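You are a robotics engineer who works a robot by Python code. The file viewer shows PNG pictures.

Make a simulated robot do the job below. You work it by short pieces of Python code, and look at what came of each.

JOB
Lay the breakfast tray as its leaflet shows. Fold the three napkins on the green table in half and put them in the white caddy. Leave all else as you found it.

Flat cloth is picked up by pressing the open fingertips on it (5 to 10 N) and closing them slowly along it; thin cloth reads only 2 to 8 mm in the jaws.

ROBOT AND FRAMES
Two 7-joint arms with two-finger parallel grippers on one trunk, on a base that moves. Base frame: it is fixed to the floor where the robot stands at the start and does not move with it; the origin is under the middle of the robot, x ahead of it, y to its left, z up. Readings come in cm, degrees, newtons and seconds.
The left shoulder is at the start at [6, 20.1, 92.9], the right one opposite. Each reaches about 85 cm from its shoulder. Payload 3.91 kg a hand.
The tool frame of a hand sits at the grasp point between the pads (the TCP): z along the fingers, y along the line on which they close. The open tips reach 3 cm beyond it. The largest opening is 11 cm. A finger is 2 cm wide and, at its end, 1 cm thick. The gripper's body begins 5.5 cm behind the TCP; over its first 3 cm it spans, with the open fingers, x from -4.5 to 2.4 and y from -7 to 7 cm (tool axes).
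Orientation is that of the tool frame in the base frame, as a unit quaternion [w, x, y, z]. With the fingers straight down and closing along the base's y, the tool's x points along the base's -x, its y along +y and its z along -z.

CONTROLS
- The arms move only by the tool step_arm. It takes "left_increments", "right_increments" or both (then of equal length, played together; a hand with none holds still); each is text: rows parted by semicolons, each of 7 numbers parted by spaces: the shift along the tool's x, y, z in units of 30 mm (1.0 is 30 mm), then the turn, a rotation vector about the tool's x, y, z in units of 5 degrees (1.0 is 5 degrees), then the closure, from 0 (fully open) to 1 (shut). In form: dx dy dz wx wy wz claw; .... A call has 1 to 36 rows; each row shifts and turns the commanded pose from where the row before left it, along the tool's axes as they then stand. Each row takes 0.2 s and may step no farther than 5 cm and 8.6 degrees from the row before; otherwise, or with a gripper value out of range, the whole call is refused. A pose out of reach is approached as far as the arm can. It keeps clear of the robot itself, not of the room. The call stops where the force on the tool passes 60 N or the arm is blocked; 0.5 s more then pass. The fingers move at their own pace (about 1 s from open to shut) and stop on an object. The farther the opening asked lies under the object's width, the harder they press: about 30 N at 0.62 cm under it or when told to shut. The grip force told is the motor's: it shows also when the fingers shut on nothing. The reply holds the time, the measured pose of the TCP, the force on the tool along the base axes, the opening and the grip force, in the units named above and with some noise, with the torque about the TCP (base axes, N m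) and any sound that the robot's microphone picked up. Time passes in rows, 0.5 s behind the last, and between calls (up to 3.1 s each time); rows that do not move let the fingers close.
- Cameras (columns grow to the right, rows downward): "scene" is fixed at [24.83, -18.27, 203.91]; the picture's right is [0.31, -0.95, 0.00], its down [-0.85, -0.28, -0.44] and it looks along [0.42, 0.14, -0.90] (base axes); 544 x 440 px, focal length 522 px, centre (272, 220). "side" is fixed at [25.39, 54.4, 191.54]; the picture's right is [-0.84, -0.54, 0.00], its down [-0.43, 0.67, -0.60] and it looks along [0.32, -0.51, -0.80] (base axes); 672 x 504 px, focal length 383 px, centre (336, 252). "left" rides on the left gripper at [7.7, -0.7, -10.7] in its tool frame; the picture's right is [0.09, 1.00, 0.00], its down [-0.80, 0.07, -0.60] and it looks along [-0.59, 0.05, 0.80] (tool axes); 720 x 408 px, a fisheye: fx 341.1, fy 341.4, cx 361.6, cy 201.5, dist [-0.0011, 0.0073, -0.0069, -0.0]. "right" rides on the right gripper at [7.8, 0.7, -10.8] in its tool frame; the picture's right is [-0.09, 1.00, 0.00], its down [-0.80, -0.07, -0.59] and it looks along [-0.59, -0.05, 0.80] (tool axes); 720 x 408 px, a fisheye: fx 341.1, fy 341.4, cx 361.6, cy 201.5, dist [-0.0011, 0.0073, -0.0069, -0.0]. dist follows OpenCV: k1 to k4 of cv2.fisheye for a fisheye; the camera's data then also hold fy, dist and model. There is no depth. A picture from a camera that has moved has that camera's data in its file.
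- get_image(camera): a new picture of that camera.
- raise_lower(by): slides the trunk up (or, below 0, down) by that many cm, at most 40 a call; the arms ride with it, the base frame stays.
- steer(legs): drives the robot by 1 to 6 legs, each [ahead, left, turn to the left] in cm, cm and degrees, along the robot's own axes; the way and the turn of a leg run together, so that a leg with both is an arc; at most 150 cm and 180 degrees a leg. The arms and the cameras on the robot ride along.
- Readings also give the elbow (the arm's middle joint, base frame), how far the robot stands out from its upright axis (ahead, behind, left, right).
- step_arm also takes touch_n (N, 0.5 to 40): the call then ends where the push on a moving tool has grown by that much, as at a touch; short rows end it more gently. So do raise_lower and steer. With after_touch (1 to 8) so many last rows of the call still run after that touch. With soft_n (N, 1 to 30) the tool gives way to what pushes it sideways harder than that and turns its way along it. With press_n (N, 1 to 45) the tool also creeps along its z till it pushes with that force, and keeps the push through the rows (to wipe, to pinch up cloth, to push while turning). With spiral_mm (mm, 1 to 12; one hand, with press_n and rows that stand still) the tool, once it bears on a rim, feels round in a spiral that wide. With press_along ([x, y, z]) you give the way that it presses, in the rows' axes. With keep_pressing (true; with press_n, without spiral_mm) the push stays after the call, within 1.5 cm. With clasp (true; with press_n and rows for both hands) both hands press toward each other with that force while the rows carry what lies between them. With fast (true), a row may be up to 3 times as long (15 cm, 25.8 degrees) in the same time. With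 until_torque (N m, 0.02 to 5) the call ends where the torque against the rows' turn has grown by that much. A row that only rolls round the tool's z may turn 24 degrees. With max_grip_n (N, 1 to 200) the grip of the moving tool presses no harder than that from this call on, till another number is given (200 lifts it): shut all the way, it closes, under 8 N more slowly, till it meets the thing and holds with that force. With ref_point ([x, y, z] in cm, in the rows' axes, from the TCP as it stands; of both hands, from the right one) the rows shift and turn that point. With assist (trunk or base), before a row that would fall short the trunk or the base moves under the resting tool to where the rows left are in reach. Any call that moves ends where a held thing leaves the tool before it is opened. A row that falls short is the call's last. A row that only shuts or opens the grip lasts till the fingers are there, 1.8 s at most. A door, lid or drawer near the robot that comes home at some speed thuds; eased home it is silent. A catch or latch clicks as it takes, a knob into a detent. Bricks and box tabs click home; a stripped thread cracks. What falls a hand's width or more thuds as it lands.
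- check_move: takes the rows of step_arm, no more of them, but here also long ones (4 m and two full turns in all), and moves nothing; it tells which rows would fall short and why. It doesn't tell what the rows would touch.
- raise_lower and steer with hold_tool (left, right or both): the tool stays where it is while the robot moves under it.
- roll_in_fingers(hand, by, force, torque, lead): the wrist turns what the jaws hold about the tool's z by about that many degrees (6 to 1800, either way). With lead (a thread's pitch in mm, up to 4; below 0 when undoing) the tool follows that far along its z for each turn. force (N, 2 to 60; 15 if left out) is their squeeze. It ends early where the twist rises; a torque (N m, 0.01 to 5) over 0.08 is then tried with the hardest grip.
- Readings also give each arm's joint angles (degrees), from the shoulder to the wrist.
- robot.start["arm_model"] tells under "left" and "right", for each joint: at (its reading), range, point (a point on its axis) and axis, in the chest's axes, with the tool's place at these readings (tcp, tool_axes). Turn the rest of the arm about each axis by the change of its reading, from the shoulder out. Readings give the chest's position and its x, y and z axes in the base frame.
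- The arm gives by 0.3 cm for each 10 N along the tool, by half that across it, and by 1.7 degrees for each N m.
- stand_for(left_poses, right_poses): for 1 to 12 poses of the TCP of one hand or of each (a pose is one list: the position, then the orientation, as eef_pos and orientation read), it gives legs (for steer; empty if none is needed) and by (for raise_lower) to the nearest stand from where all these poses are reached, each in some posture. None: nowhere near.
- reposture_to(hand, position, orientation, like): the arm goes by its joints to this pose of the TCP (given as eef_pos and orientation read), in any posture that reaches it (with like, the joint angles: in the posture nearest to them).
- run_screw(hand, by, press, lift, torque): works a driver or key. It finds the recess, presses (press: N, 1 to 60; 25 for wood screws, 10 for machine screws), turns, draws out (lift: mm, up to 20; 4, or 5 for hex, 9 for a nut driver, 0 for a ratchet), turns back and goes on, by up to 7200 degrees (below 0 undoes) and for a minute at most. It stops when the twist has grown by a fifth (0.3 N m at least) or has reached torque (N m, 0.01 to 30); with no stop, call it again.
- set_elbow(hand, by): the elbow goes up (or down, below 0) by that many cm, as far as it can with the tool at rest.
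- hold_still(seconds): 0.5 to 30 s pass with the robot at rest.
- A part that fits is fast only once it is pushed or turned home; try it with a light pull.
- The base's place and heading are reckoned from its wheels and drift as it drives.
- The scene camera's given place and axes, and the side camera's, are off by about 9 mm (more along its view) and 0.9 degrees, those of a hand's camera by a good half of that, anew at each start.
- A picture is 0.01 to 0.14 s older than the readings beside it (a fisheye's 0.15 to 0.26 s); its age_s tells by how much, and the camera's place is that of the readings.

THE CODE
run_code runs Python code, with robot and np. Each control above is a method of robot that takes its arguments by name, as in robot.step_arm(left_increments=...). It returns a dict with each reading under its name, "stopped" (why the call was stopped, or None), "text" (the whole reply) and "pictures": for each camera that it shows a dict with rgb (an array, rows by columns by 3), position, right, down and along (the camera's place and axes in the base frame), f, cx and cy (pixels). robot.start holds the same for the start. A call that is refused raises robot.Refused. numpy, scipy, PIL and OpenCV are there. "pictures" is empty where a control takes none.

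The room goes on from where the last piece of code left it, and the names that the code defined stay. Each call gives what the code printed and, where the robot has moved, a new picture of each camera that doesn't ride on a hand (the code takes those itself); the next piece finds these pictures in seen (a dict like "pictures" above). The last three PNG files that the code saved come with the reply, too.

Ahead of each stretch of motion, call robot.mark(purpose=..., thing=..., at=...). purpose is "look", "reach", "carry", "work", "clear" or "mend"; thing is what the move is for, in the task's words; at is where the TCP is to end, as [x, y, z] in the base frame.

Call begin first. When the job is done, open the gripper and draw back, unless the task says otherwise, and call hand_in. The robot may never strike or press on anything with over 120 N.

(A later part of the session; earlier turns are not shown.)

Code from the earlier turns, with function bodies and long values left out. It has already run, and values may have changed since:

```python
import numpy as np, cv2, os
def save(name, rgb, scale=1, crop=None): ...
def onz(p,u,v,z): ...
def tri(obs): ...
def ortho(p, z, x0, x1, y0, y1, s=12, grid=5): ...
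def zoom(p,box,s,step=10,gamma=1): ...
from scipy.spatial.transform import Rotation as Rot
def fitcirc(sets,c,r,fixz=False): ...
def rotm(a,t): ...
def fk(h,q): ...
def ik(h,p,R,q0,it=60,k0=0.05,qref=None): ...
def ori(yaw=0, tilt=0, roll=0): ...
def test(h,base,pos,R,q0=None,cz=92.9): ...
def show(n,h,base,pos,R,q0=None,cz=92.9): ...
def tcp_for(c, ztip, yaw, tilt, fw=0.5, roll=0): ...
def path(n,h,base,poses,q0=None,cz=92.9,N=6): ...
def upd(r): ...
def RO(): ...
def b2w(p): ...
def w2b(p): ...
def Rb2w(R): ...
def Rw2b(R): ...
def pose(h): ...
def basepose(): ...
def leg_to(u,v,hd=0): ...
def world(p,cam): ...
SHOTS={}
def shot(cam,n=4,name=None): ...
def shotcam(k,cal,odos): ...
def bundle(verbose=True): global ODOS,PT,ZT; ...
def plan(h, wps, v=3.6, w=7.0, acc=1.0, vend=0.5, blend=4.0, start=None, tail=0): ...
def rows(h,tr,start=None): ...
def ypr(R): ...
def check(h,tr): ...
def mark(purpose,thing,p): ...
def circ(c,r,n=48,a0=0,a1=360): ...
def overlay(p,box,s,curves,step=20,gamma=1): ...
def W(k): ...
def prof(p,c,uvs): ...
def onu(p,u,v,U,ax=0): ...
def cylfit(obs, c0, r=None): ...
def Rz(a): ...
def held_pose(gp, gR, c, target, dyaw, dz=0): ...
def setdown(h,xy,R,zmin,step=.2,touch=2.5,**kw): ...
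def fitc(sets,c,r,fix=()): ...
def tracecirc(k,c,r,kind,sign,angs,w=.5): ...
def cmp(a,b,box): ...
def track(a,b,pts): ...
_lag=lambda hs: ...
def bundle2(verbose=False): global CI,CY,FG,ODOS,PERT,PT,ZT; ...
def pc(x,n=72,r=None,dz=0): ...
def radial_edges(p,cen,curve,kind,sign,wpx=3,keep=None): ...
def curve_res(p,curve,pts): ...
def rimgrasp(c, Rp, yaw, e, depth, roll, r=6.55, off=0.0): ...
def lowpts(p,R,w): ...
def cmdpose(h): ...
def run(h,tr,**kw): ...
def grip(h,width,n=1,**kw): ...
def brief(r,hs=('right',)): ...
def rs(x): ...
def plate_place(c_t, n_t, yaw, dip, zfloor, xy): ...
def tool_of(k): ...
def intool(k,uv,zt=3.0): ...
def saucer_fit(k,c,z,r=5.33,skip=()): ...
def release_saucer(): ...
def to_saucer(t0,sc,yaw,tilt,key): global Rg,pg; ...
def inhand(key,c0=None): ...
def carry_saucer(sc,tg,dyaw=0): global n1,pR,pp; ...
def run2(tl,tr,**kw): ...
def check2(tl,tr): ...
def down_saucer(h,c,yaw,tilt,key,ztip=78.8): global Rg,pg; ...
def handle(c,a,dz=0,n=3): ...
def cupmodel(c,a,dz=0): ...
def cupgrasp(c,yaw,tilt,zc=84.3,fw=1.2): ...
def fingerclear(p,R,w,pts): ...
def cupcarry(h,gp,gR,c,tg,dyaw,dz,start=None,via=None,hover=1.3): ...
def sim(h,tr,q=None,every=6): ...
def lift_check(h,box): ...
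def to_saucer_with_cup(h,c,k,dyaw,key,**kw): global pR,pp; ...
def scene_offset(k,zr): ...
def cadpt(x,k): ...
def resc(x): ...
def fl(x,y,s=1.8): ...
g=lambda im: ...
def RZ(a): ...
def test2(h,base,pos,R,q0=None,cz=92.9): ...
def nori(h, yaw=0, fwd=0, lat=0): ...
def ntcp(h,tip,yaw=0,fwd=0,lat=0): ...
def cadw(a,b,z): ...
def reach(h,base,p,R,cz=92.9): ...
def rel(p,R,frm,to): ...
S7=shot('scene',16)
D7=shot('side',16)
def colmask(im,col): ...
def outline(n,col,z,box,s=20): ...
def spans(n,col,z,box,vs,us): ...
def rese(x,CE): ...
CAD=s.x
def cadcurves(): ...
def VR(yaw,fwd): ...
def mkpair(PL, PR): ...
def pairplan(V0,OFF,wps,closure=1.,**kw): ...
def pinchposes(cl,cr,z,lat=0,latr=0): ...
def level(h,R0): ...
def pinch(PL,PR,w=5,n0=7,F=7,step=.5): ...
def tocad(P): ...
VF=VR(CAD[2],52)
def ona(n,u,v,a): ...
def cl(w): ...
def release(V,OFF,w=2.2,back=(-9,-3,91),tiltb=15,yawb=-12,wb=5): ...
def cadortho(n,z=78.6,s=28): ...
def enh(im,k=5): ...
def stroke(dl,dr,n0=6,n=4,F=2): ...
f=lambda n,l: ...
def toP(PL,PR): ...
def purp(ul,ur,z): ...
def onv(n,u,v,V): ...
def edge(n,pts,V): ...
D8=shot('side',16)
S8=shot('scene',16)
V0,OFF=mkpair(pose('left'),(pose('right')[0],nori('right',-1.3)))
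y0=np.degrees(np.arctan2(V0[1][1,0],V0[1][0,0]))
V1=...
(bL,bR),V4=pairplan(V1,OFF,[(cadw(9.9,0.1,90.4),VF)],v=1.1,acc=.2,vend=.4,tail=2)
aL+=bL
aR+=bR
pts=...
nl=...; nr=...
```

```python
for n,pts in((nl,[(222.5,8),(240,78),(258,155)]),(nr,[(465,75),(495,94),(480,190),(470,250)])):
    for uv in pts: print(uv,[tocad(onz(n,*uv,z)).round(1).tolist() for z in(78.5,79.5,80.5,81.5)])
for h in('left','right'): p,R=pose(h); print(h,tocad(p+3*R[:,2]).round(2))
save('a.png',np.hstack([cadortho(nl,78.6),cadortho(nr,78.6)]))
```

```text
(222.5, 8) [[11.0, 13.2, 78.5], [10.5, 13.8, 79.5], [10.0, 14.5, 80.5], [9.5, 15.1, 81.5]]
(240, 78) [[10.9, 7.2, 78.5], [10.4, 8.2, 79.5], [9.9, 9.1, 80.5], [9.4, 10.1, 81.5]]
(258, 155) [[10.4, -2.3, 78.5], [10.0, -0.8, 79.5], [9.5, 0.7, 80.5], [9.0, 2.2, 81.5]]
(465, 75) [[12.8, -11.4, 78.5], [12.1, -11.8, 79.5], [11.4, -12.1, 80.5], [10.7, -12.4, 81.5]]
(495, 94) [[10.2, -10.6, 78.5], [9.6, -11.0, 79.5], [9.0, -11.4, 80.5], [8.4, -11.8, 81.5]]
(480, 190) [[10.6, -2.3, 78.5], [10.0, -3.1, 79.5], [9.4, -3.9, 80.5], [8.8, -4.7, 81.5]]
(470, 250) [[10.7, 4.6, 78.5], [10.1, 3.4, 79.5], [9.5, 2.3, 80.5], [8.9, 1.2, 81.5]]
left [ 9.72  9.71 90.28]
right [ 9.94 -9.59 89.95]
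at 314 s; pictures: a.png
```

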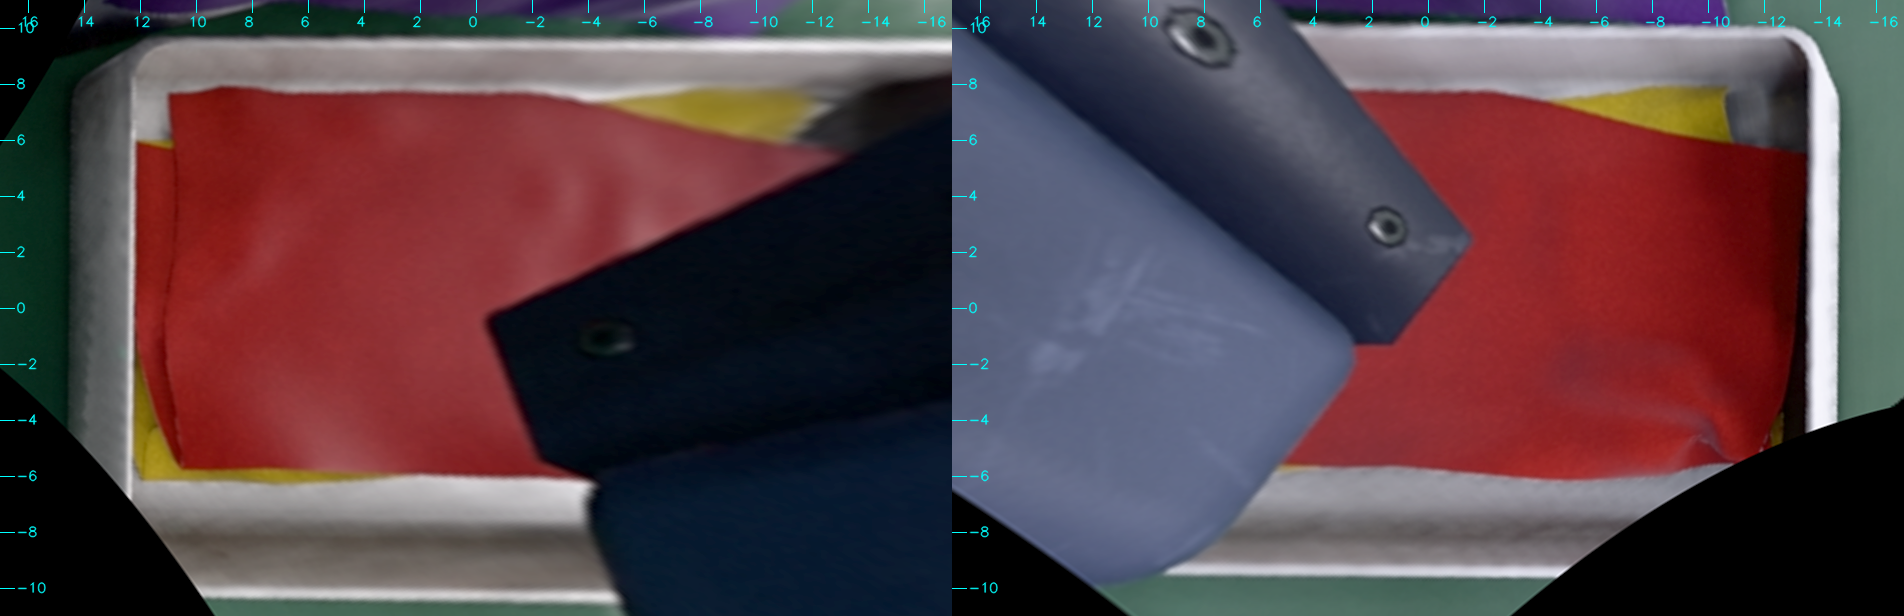

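```python
(aL,aR),V6=pairplan(V4,OFF,[(cadw(9.3,-.9,89.1),VF),(cadw(5.5,-1,87.1),VR(CAD[2],46)),(cadw(.5,-1,83.4),VR(CAD[2],38)),(cadw(-2,-1,81.5),VR(CAD[2],33)),(cadw(-4.8,-1,80.9),VR(CAD[2],28))],v=1.0,acc=.25,vend=.3,blend=1.5,tail=2)
if check2(aL,aR):
    mark('carry','purple napkin',aR[-1][0])
    r=run2(aL,aR)
    nl=shot('left',6,'L53'); nr=shot('right',6,'R53')
    save('a.png',np.vstack([overlay(nl,(220,0,620,260),3.5,cadcurves(),50,.7),overlay(nr,(100,0,500,260),3.5,cadcurves(),50,.7)]))
    save('b.png',np.hstack([cadortho(nl,79),cadortho(nr,79)]))
```

```text
23 rows: every row is in reach
left t 318.6 pos [83.05 95.7  83.31] yaw/tilt -63.2 38.4 F [-0.3, -0.5, -0.2] M [-0.03, -0.01, 0.05] w 0.21 gf 30.1 q [42, 57, 55, 63, -31, 60, -112]
right t 318.6 pos [77.72 75.76 83.22] yaw/tilt -15.3 27.9 F [0.7, 0.0, -0.2] M [0.0, 0.06, 0.01] w 0.18 gf 30.3 q [-37, 60, -3, 67, -44, 52, -19]
  >> ['left_mean force: [-0.39, -0.44, -0.04]', 'right_mean force: [0.75, 0.06, -0.16]']
at 319 s; pictures: scene, side, a.png, b.png
```

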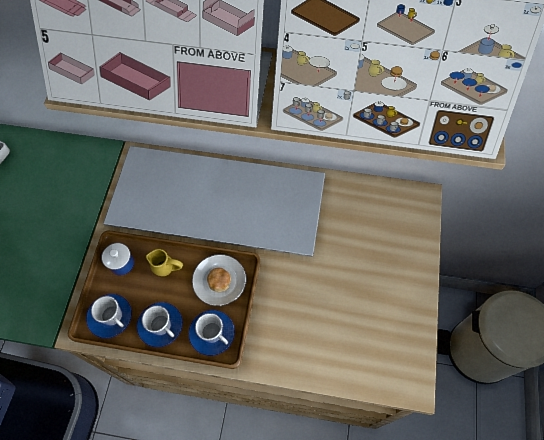

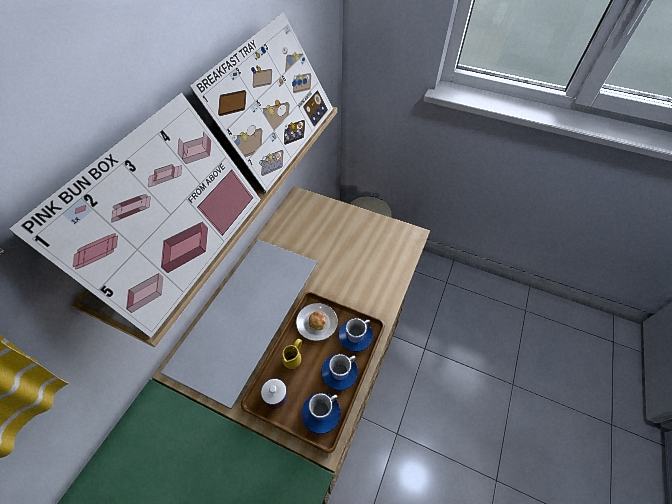

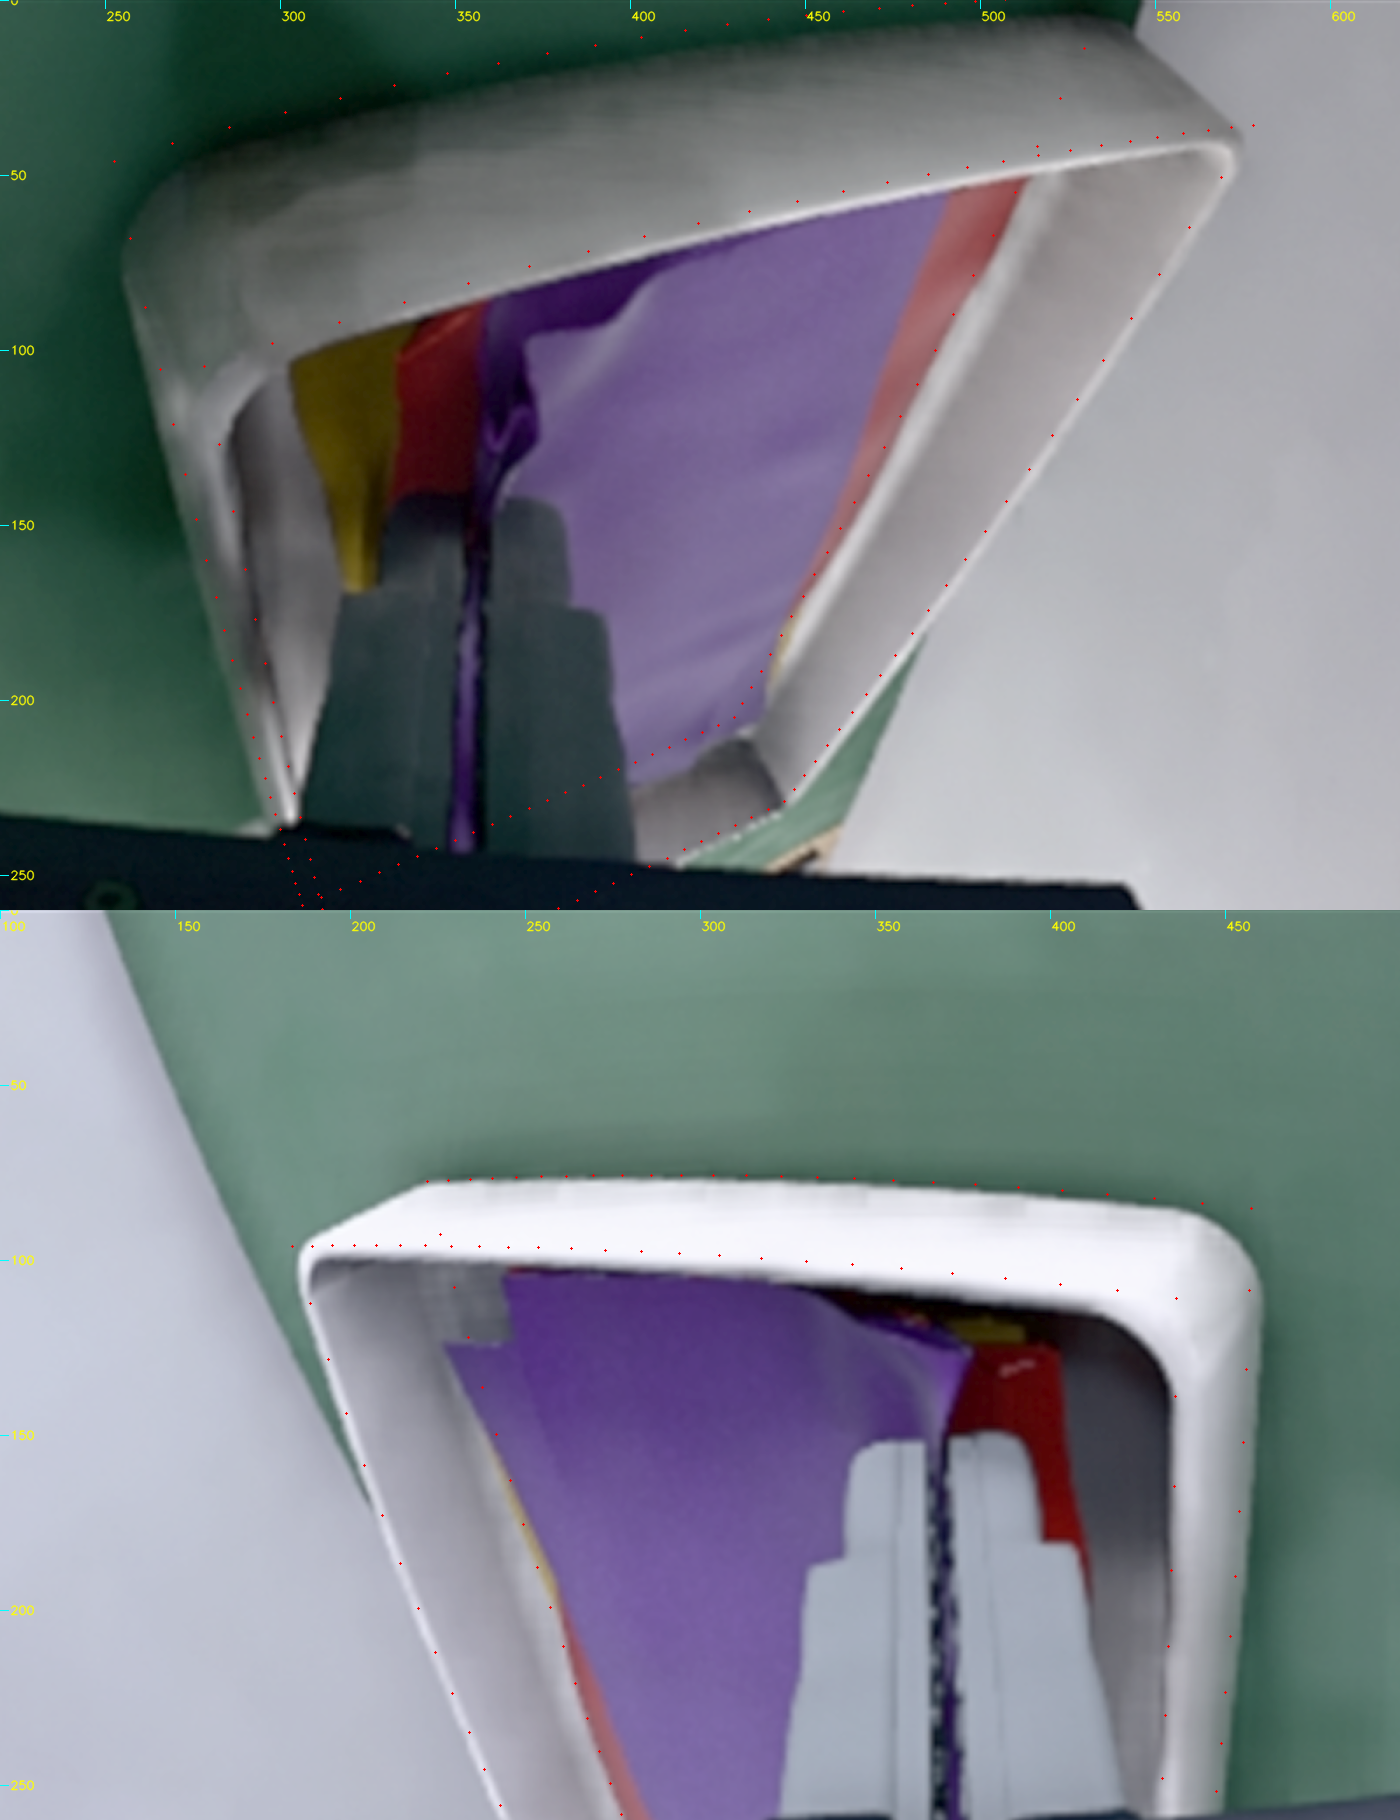

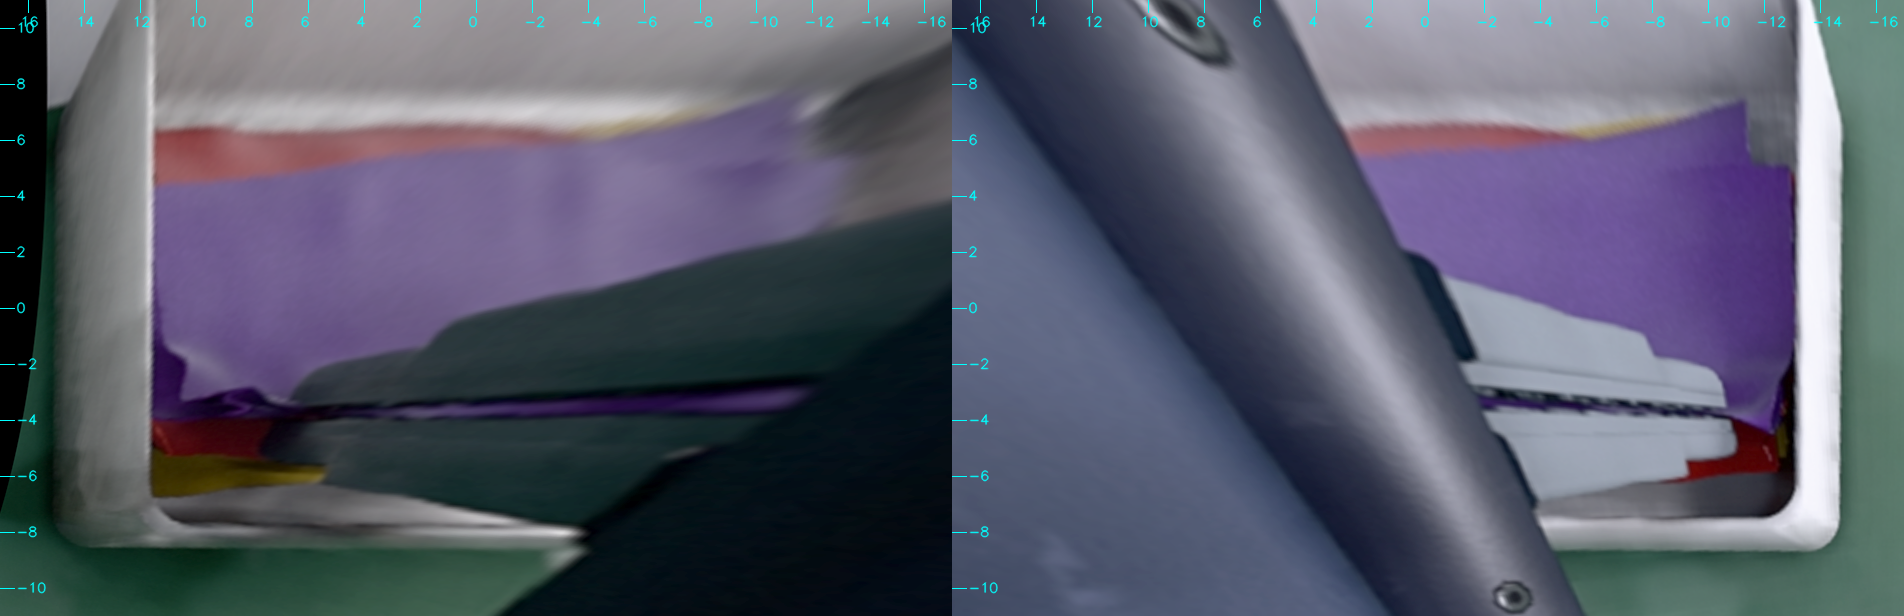

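```python
(aL,aR),V7=release(V6,OFF,back=(-8,-1,92),tiltb=16,yawb=-13,wb=11)
# the left hand straightens as it rises
n=len(aL); k0=6
for i in range(k0,n):
    f=min(1,(i-k0+1)/(n-2-k0)); p,R,c=aL[i]; tip=p+3*R[:,2]
    R2=R@Rot.from_euler('y',0,degrees=True).as_matrix()
    Rt=aR[i][1]@Rot.from_euler('z',180,degrees=True).as_matrix()
    R2=Rot.from_rotvec(f*Rot.from_matrix(Rt@R.T).as_rotvec()).as_matrix()@R
    aL[i]=(tip-3*R2[:,2],R2,c)
if check2(aL,aR):
    mark('clear','purple napkin',aR[-1][0])
    r=run2(aL,aR)
    nl=shot('left',12,'L54'); nr=shot('right',12,'R54')
    save('a.png',np.vstack([zoom(nl,(280,0,560,250),4,50,.65),zoom(nr,(200,0,480,250),4,50,.75)]).reshape(2,1000,1120,3).transpose(1,0,2,3).reshape(1000,2240,3),.85)
    save('b.png',np.hstack([cadortho(nl,79),cadortho(nr,79)]))
```

```text
15 rows: every row is in reach
left t 321.9 pos [79.73 95.   95.04] yaw/tilt -11.9 15.8 F [-0.4, -0.1, 0.1] M [-0.01, -0.02, 0.0] w 10.97 gf 0.2 q [23, 38, 42, 66, -46, 74, -83]
right t 321.9 pos [75.57 76.3  94.58] yaw/tilt -12.5 15.5 F [0.7, -0.5, 0.0] M [0.05, 0.09, 0.02] w 10.99 gf 0.1 q [-35, 56, 5, 51, -32, 77, -36]
  >> ['left_mean force: [-0.37, -0.22, 0.12]', 'right_mean force: [0.48, -0.16, 0.07]']
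at 322 s; pictures: scene, side, a.png, b.png
```

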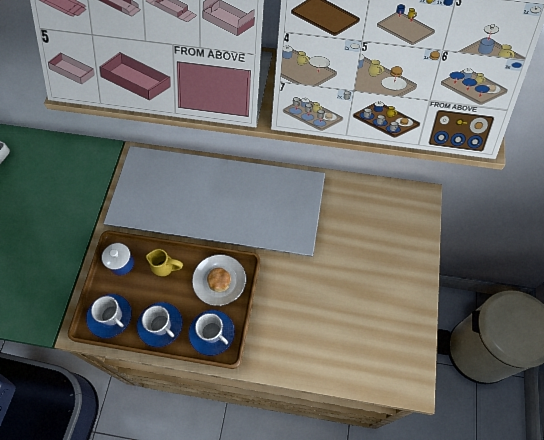

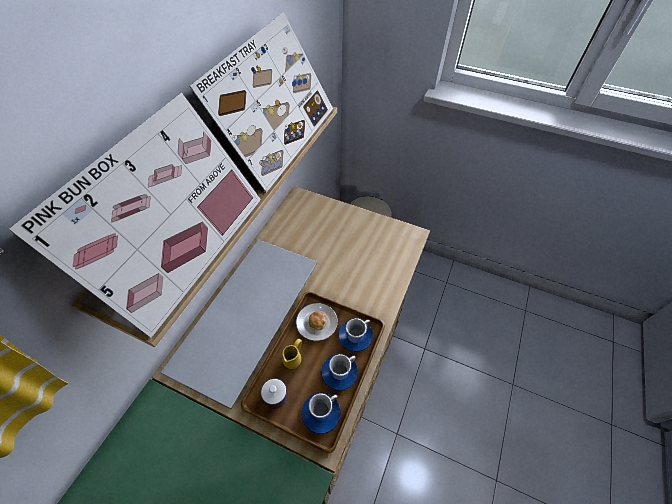

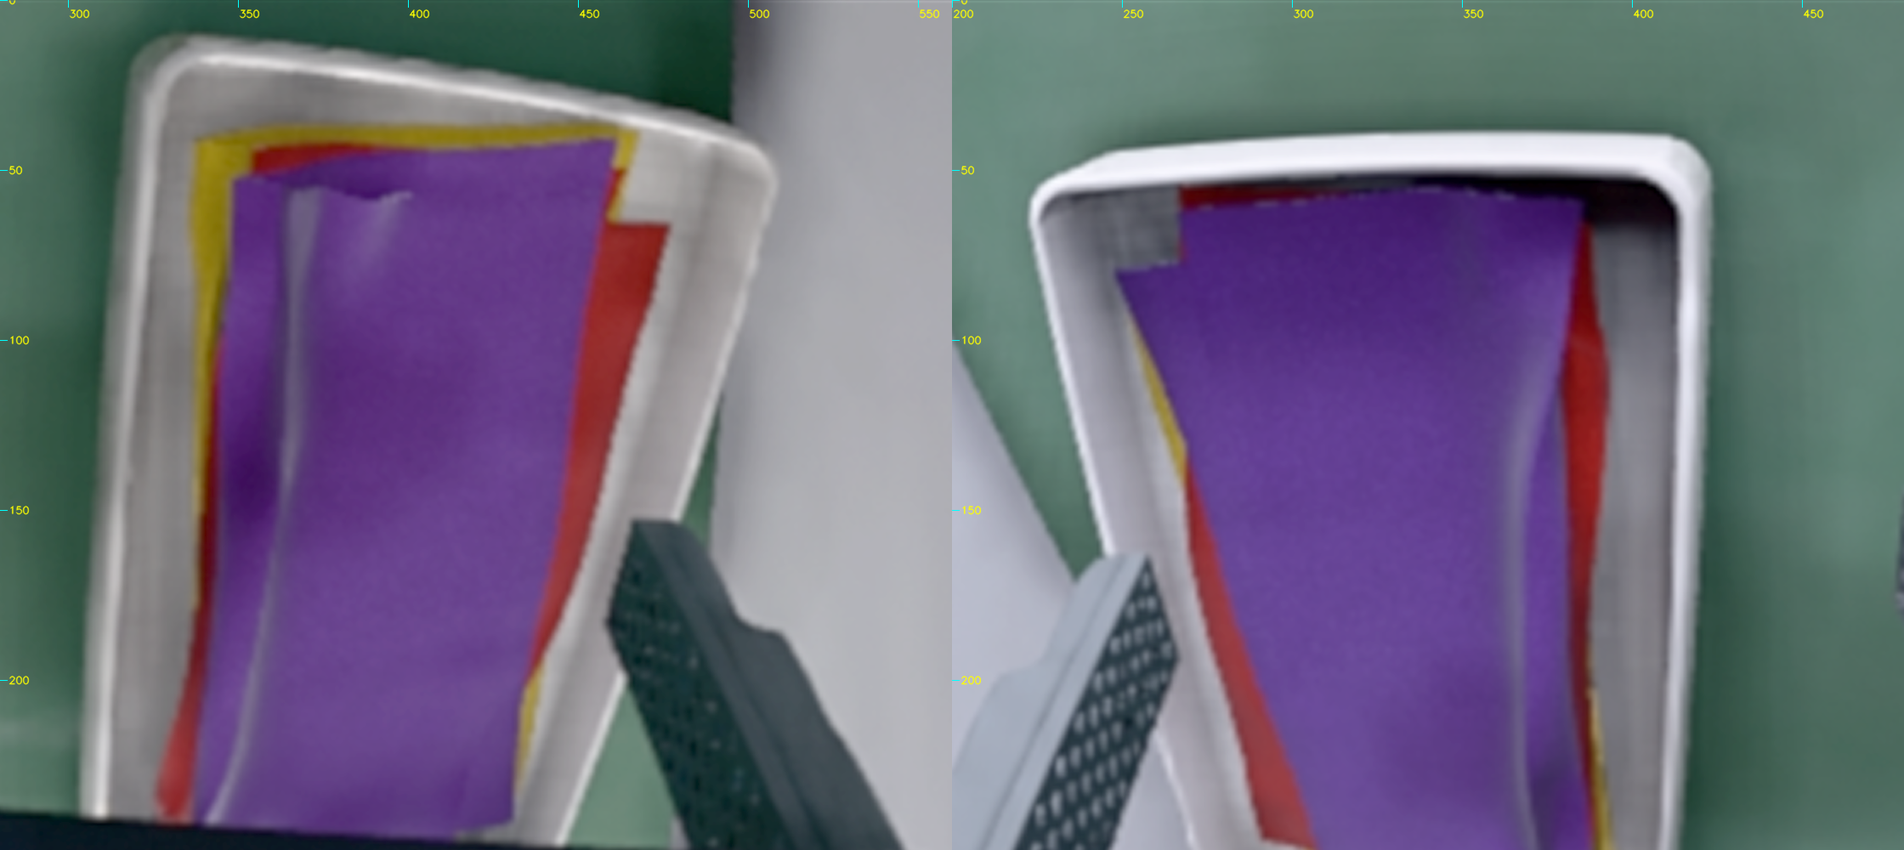

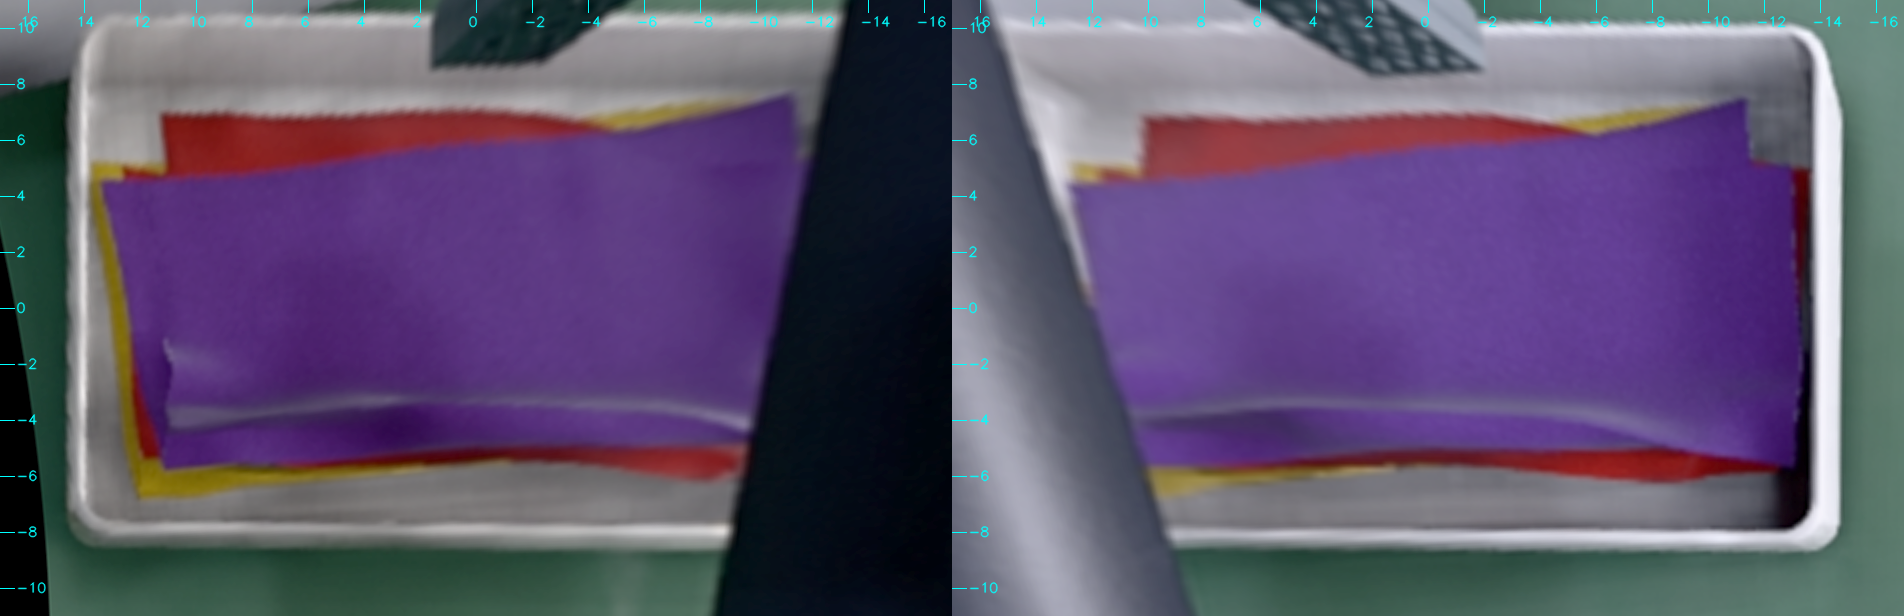

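```python
EL=ntcp('left',(58,92,95),-4); ER=ntcp('right',(57,66,95),-4)
tL=plan('left',[(EL[0],EL[1],11)],v=2.8,acc=.5,tail=2); tR=plan('right',[(ER[0],ER[1],11)],v=2.8,acc=.5,tail=2)
if check2(tL,tR):
    mark('clear','white caddy',ER[0])
    r=run2(tL,tR)
    nl=shot('left',12,'L55'); nr=shot('right',12,'R55'); S9=shot('scene',16); D9=shot('side',16)
    save('a.png',np.hstack([overlay(nl,(480,40,720,320),3.6,cadcurves(),50,.7),overlay(nr,(0,100,240,380),3.6,cadcurves(),50,.8)]))
    save('b.png',np.hstack([ortho(S9,80,38,74,-12,40,17,0),ortho(D9,80,38,74,-12,40,17,0)]))
    d=lambda a,b:np.clip(4*np.abs(a['rgb'].astype(int)-b['rgb']),0,255).astype(np.uint8)
    save('c.png',np.hstack([np.pad(d(S9,S7),((0,64),(0,0),(0,0))),d(D9,W('D'))]),1.4)
```

```text
15 rows: every row is in reach
left t 325.9 pos [57.94 91.89 97.87] yaw/tilt 12.1 0.3 F [0.3, -0.4, -0.2] M [0.04, 0.07, -0.01] w 10.97 gf 0.0 q [29, 8, 44, 100, -26, 80, -71]
right t 325.9 pos [56.98 65.96 97.89] yaw/tilt -6.3 0.2 F [0.6, -0.2, -0.3] M [0.02, 0.08, 0.0] w 10.99 gf 0.1 q [-28, 24, 12, 91, -21, 79, -43]
  >> ['left_mean force: [-0.13, -0.46, 0.0]', 'right_mean force: [0.47, -0.22, -0.27]']
at 326 s; pictures: scene, side, a.png, b.png, c.png
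```

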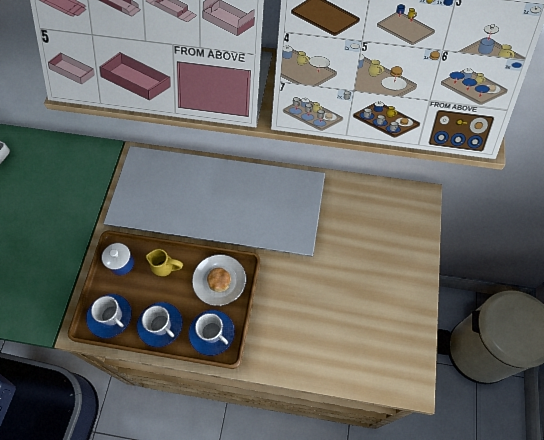

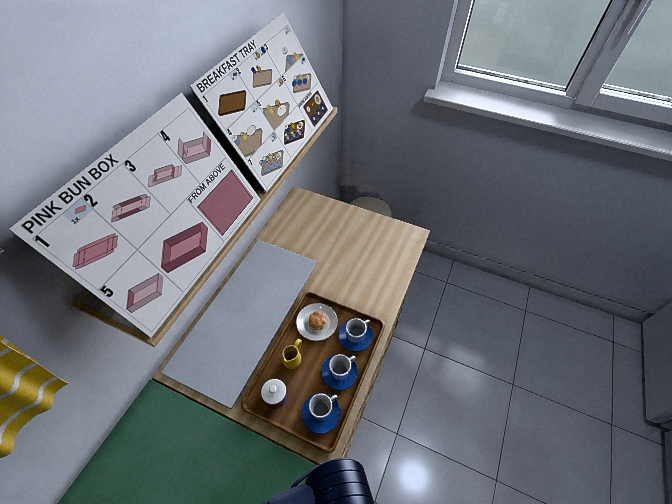

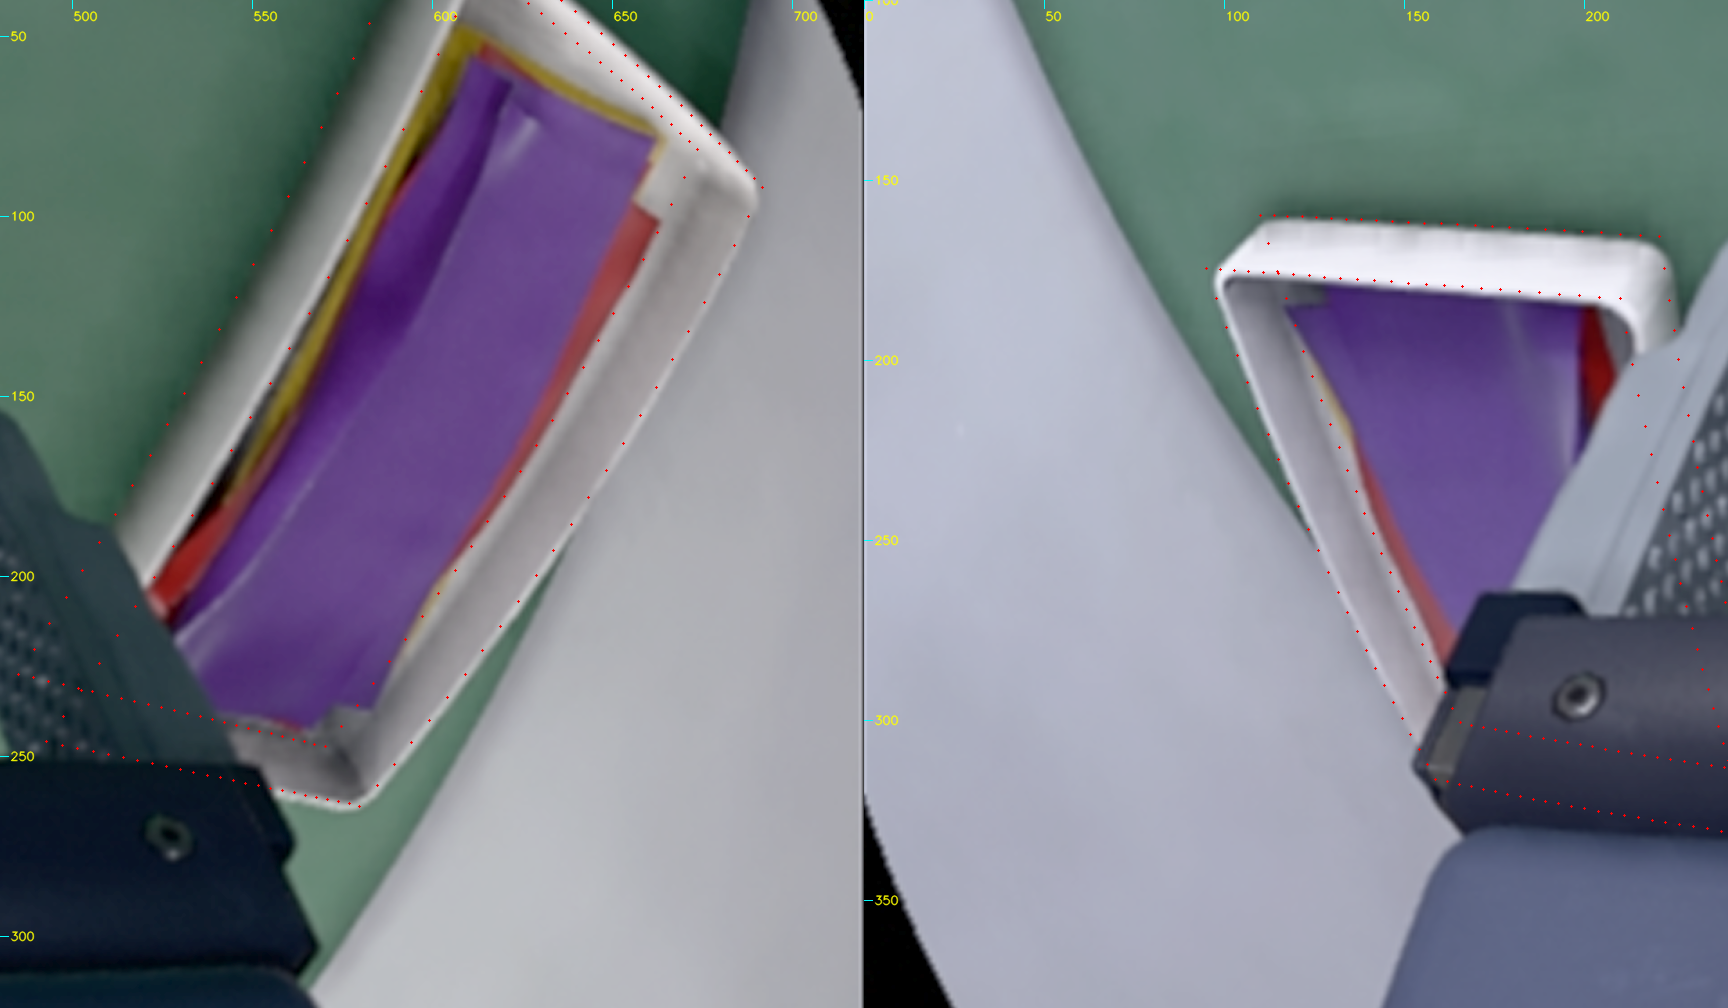

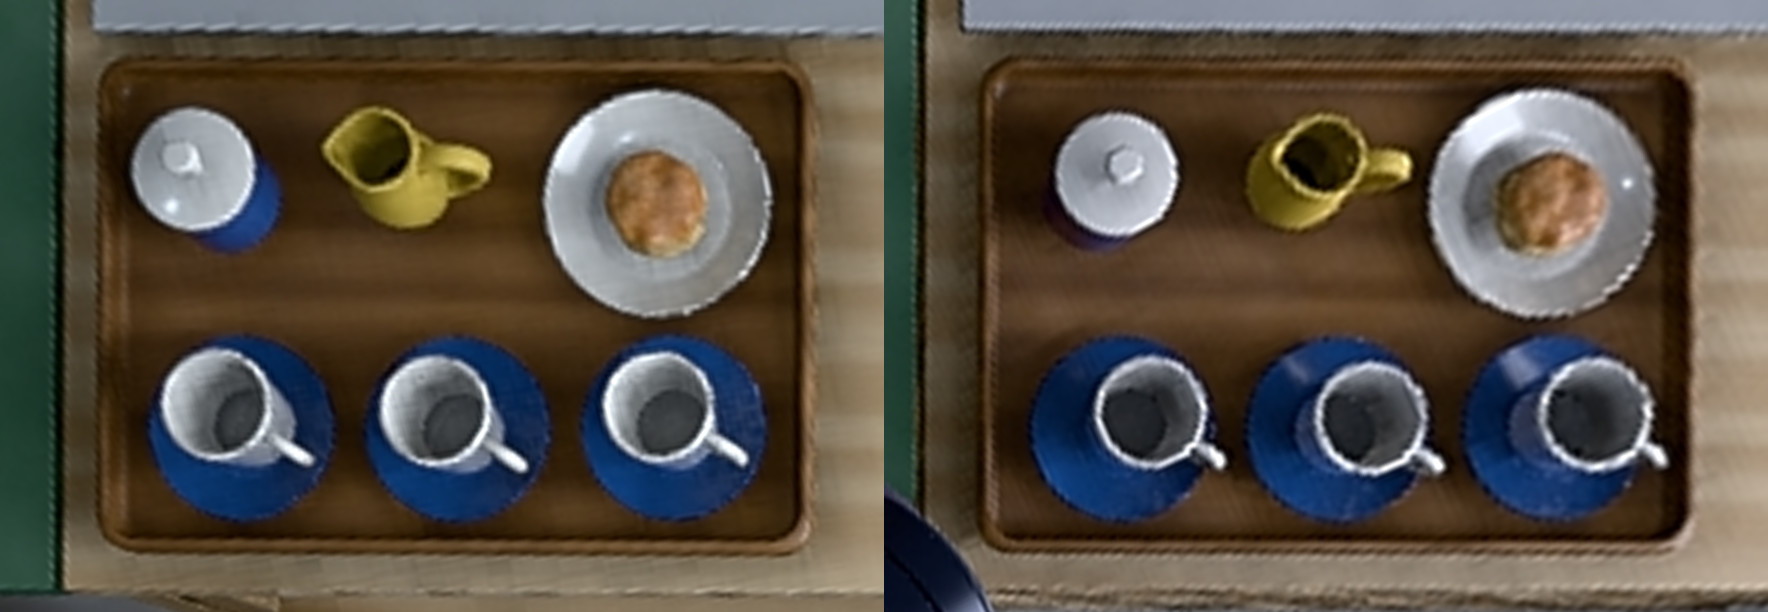

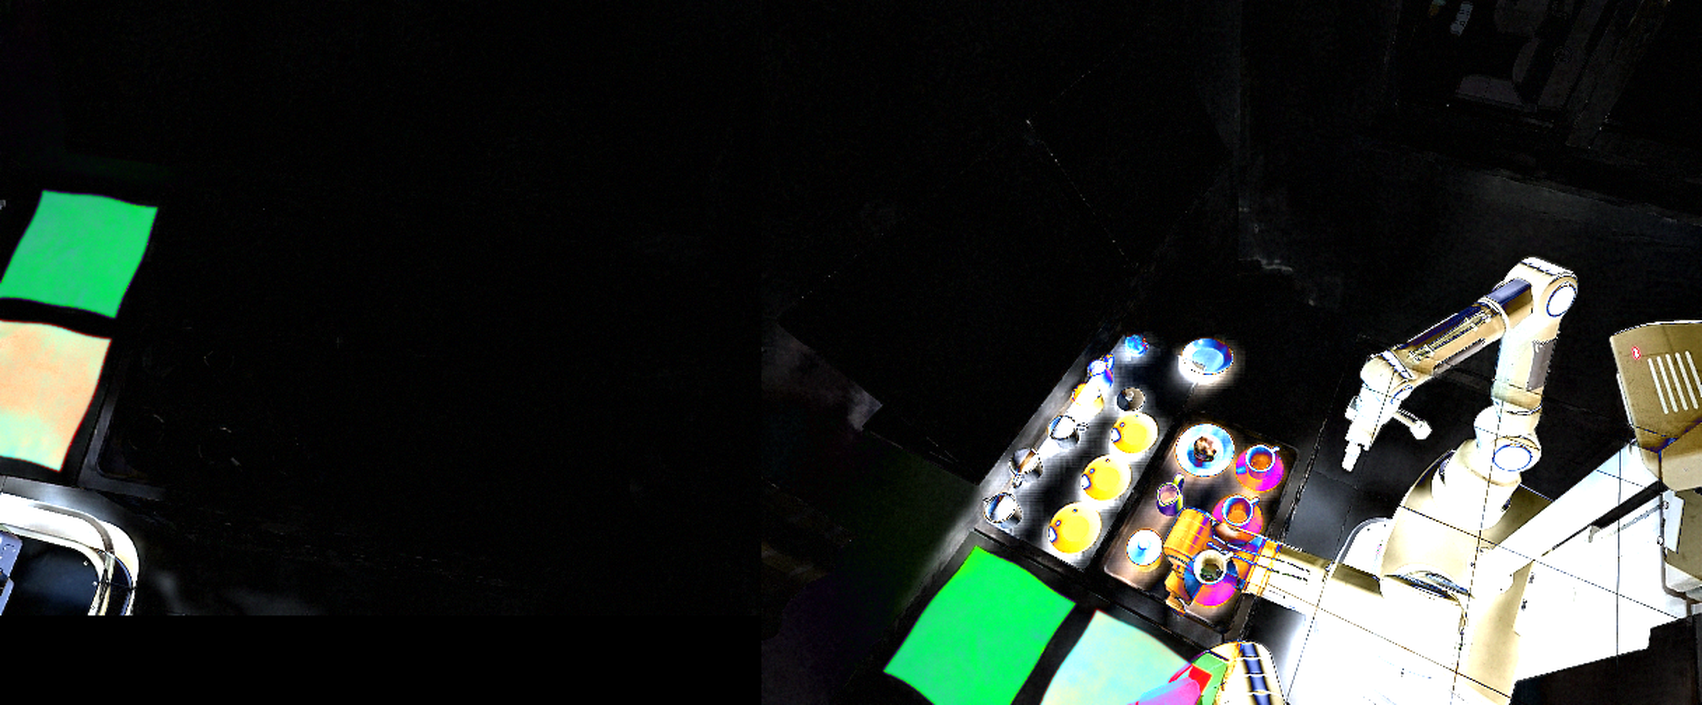

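```python
l54=world(SHOTS['L54'],'left')
for a,b_ in[((368,55.5),(623,63)),((349,52),(610.5,55)),((461,41),(662,78)),((476.5,66),(663.5,101))]:
    X,e=tri([(l54,*a),(nl,*b_)]); print(tocad(X).round(1),e)
print('rim',77.7+CAD[5])
```

```text
[-4.7 11.4 80.9] [np.float64(0.07), np.float64(0.07)]
[-6.1 11.4 80. ] [np.float64(0.07), np.float64(0.07)]
[ 4.7 13.4 78.6] [np.float64(0.08), np.float64(0.08)]
[ 7.3 11.2 78.4] [np.float64(0.05), np.float64(0.05)]
rim 81.23317290566102
at 326 s; pictures: none, as the robot has not moved
```

Request:
hand_in()

```text
Handed in.
```

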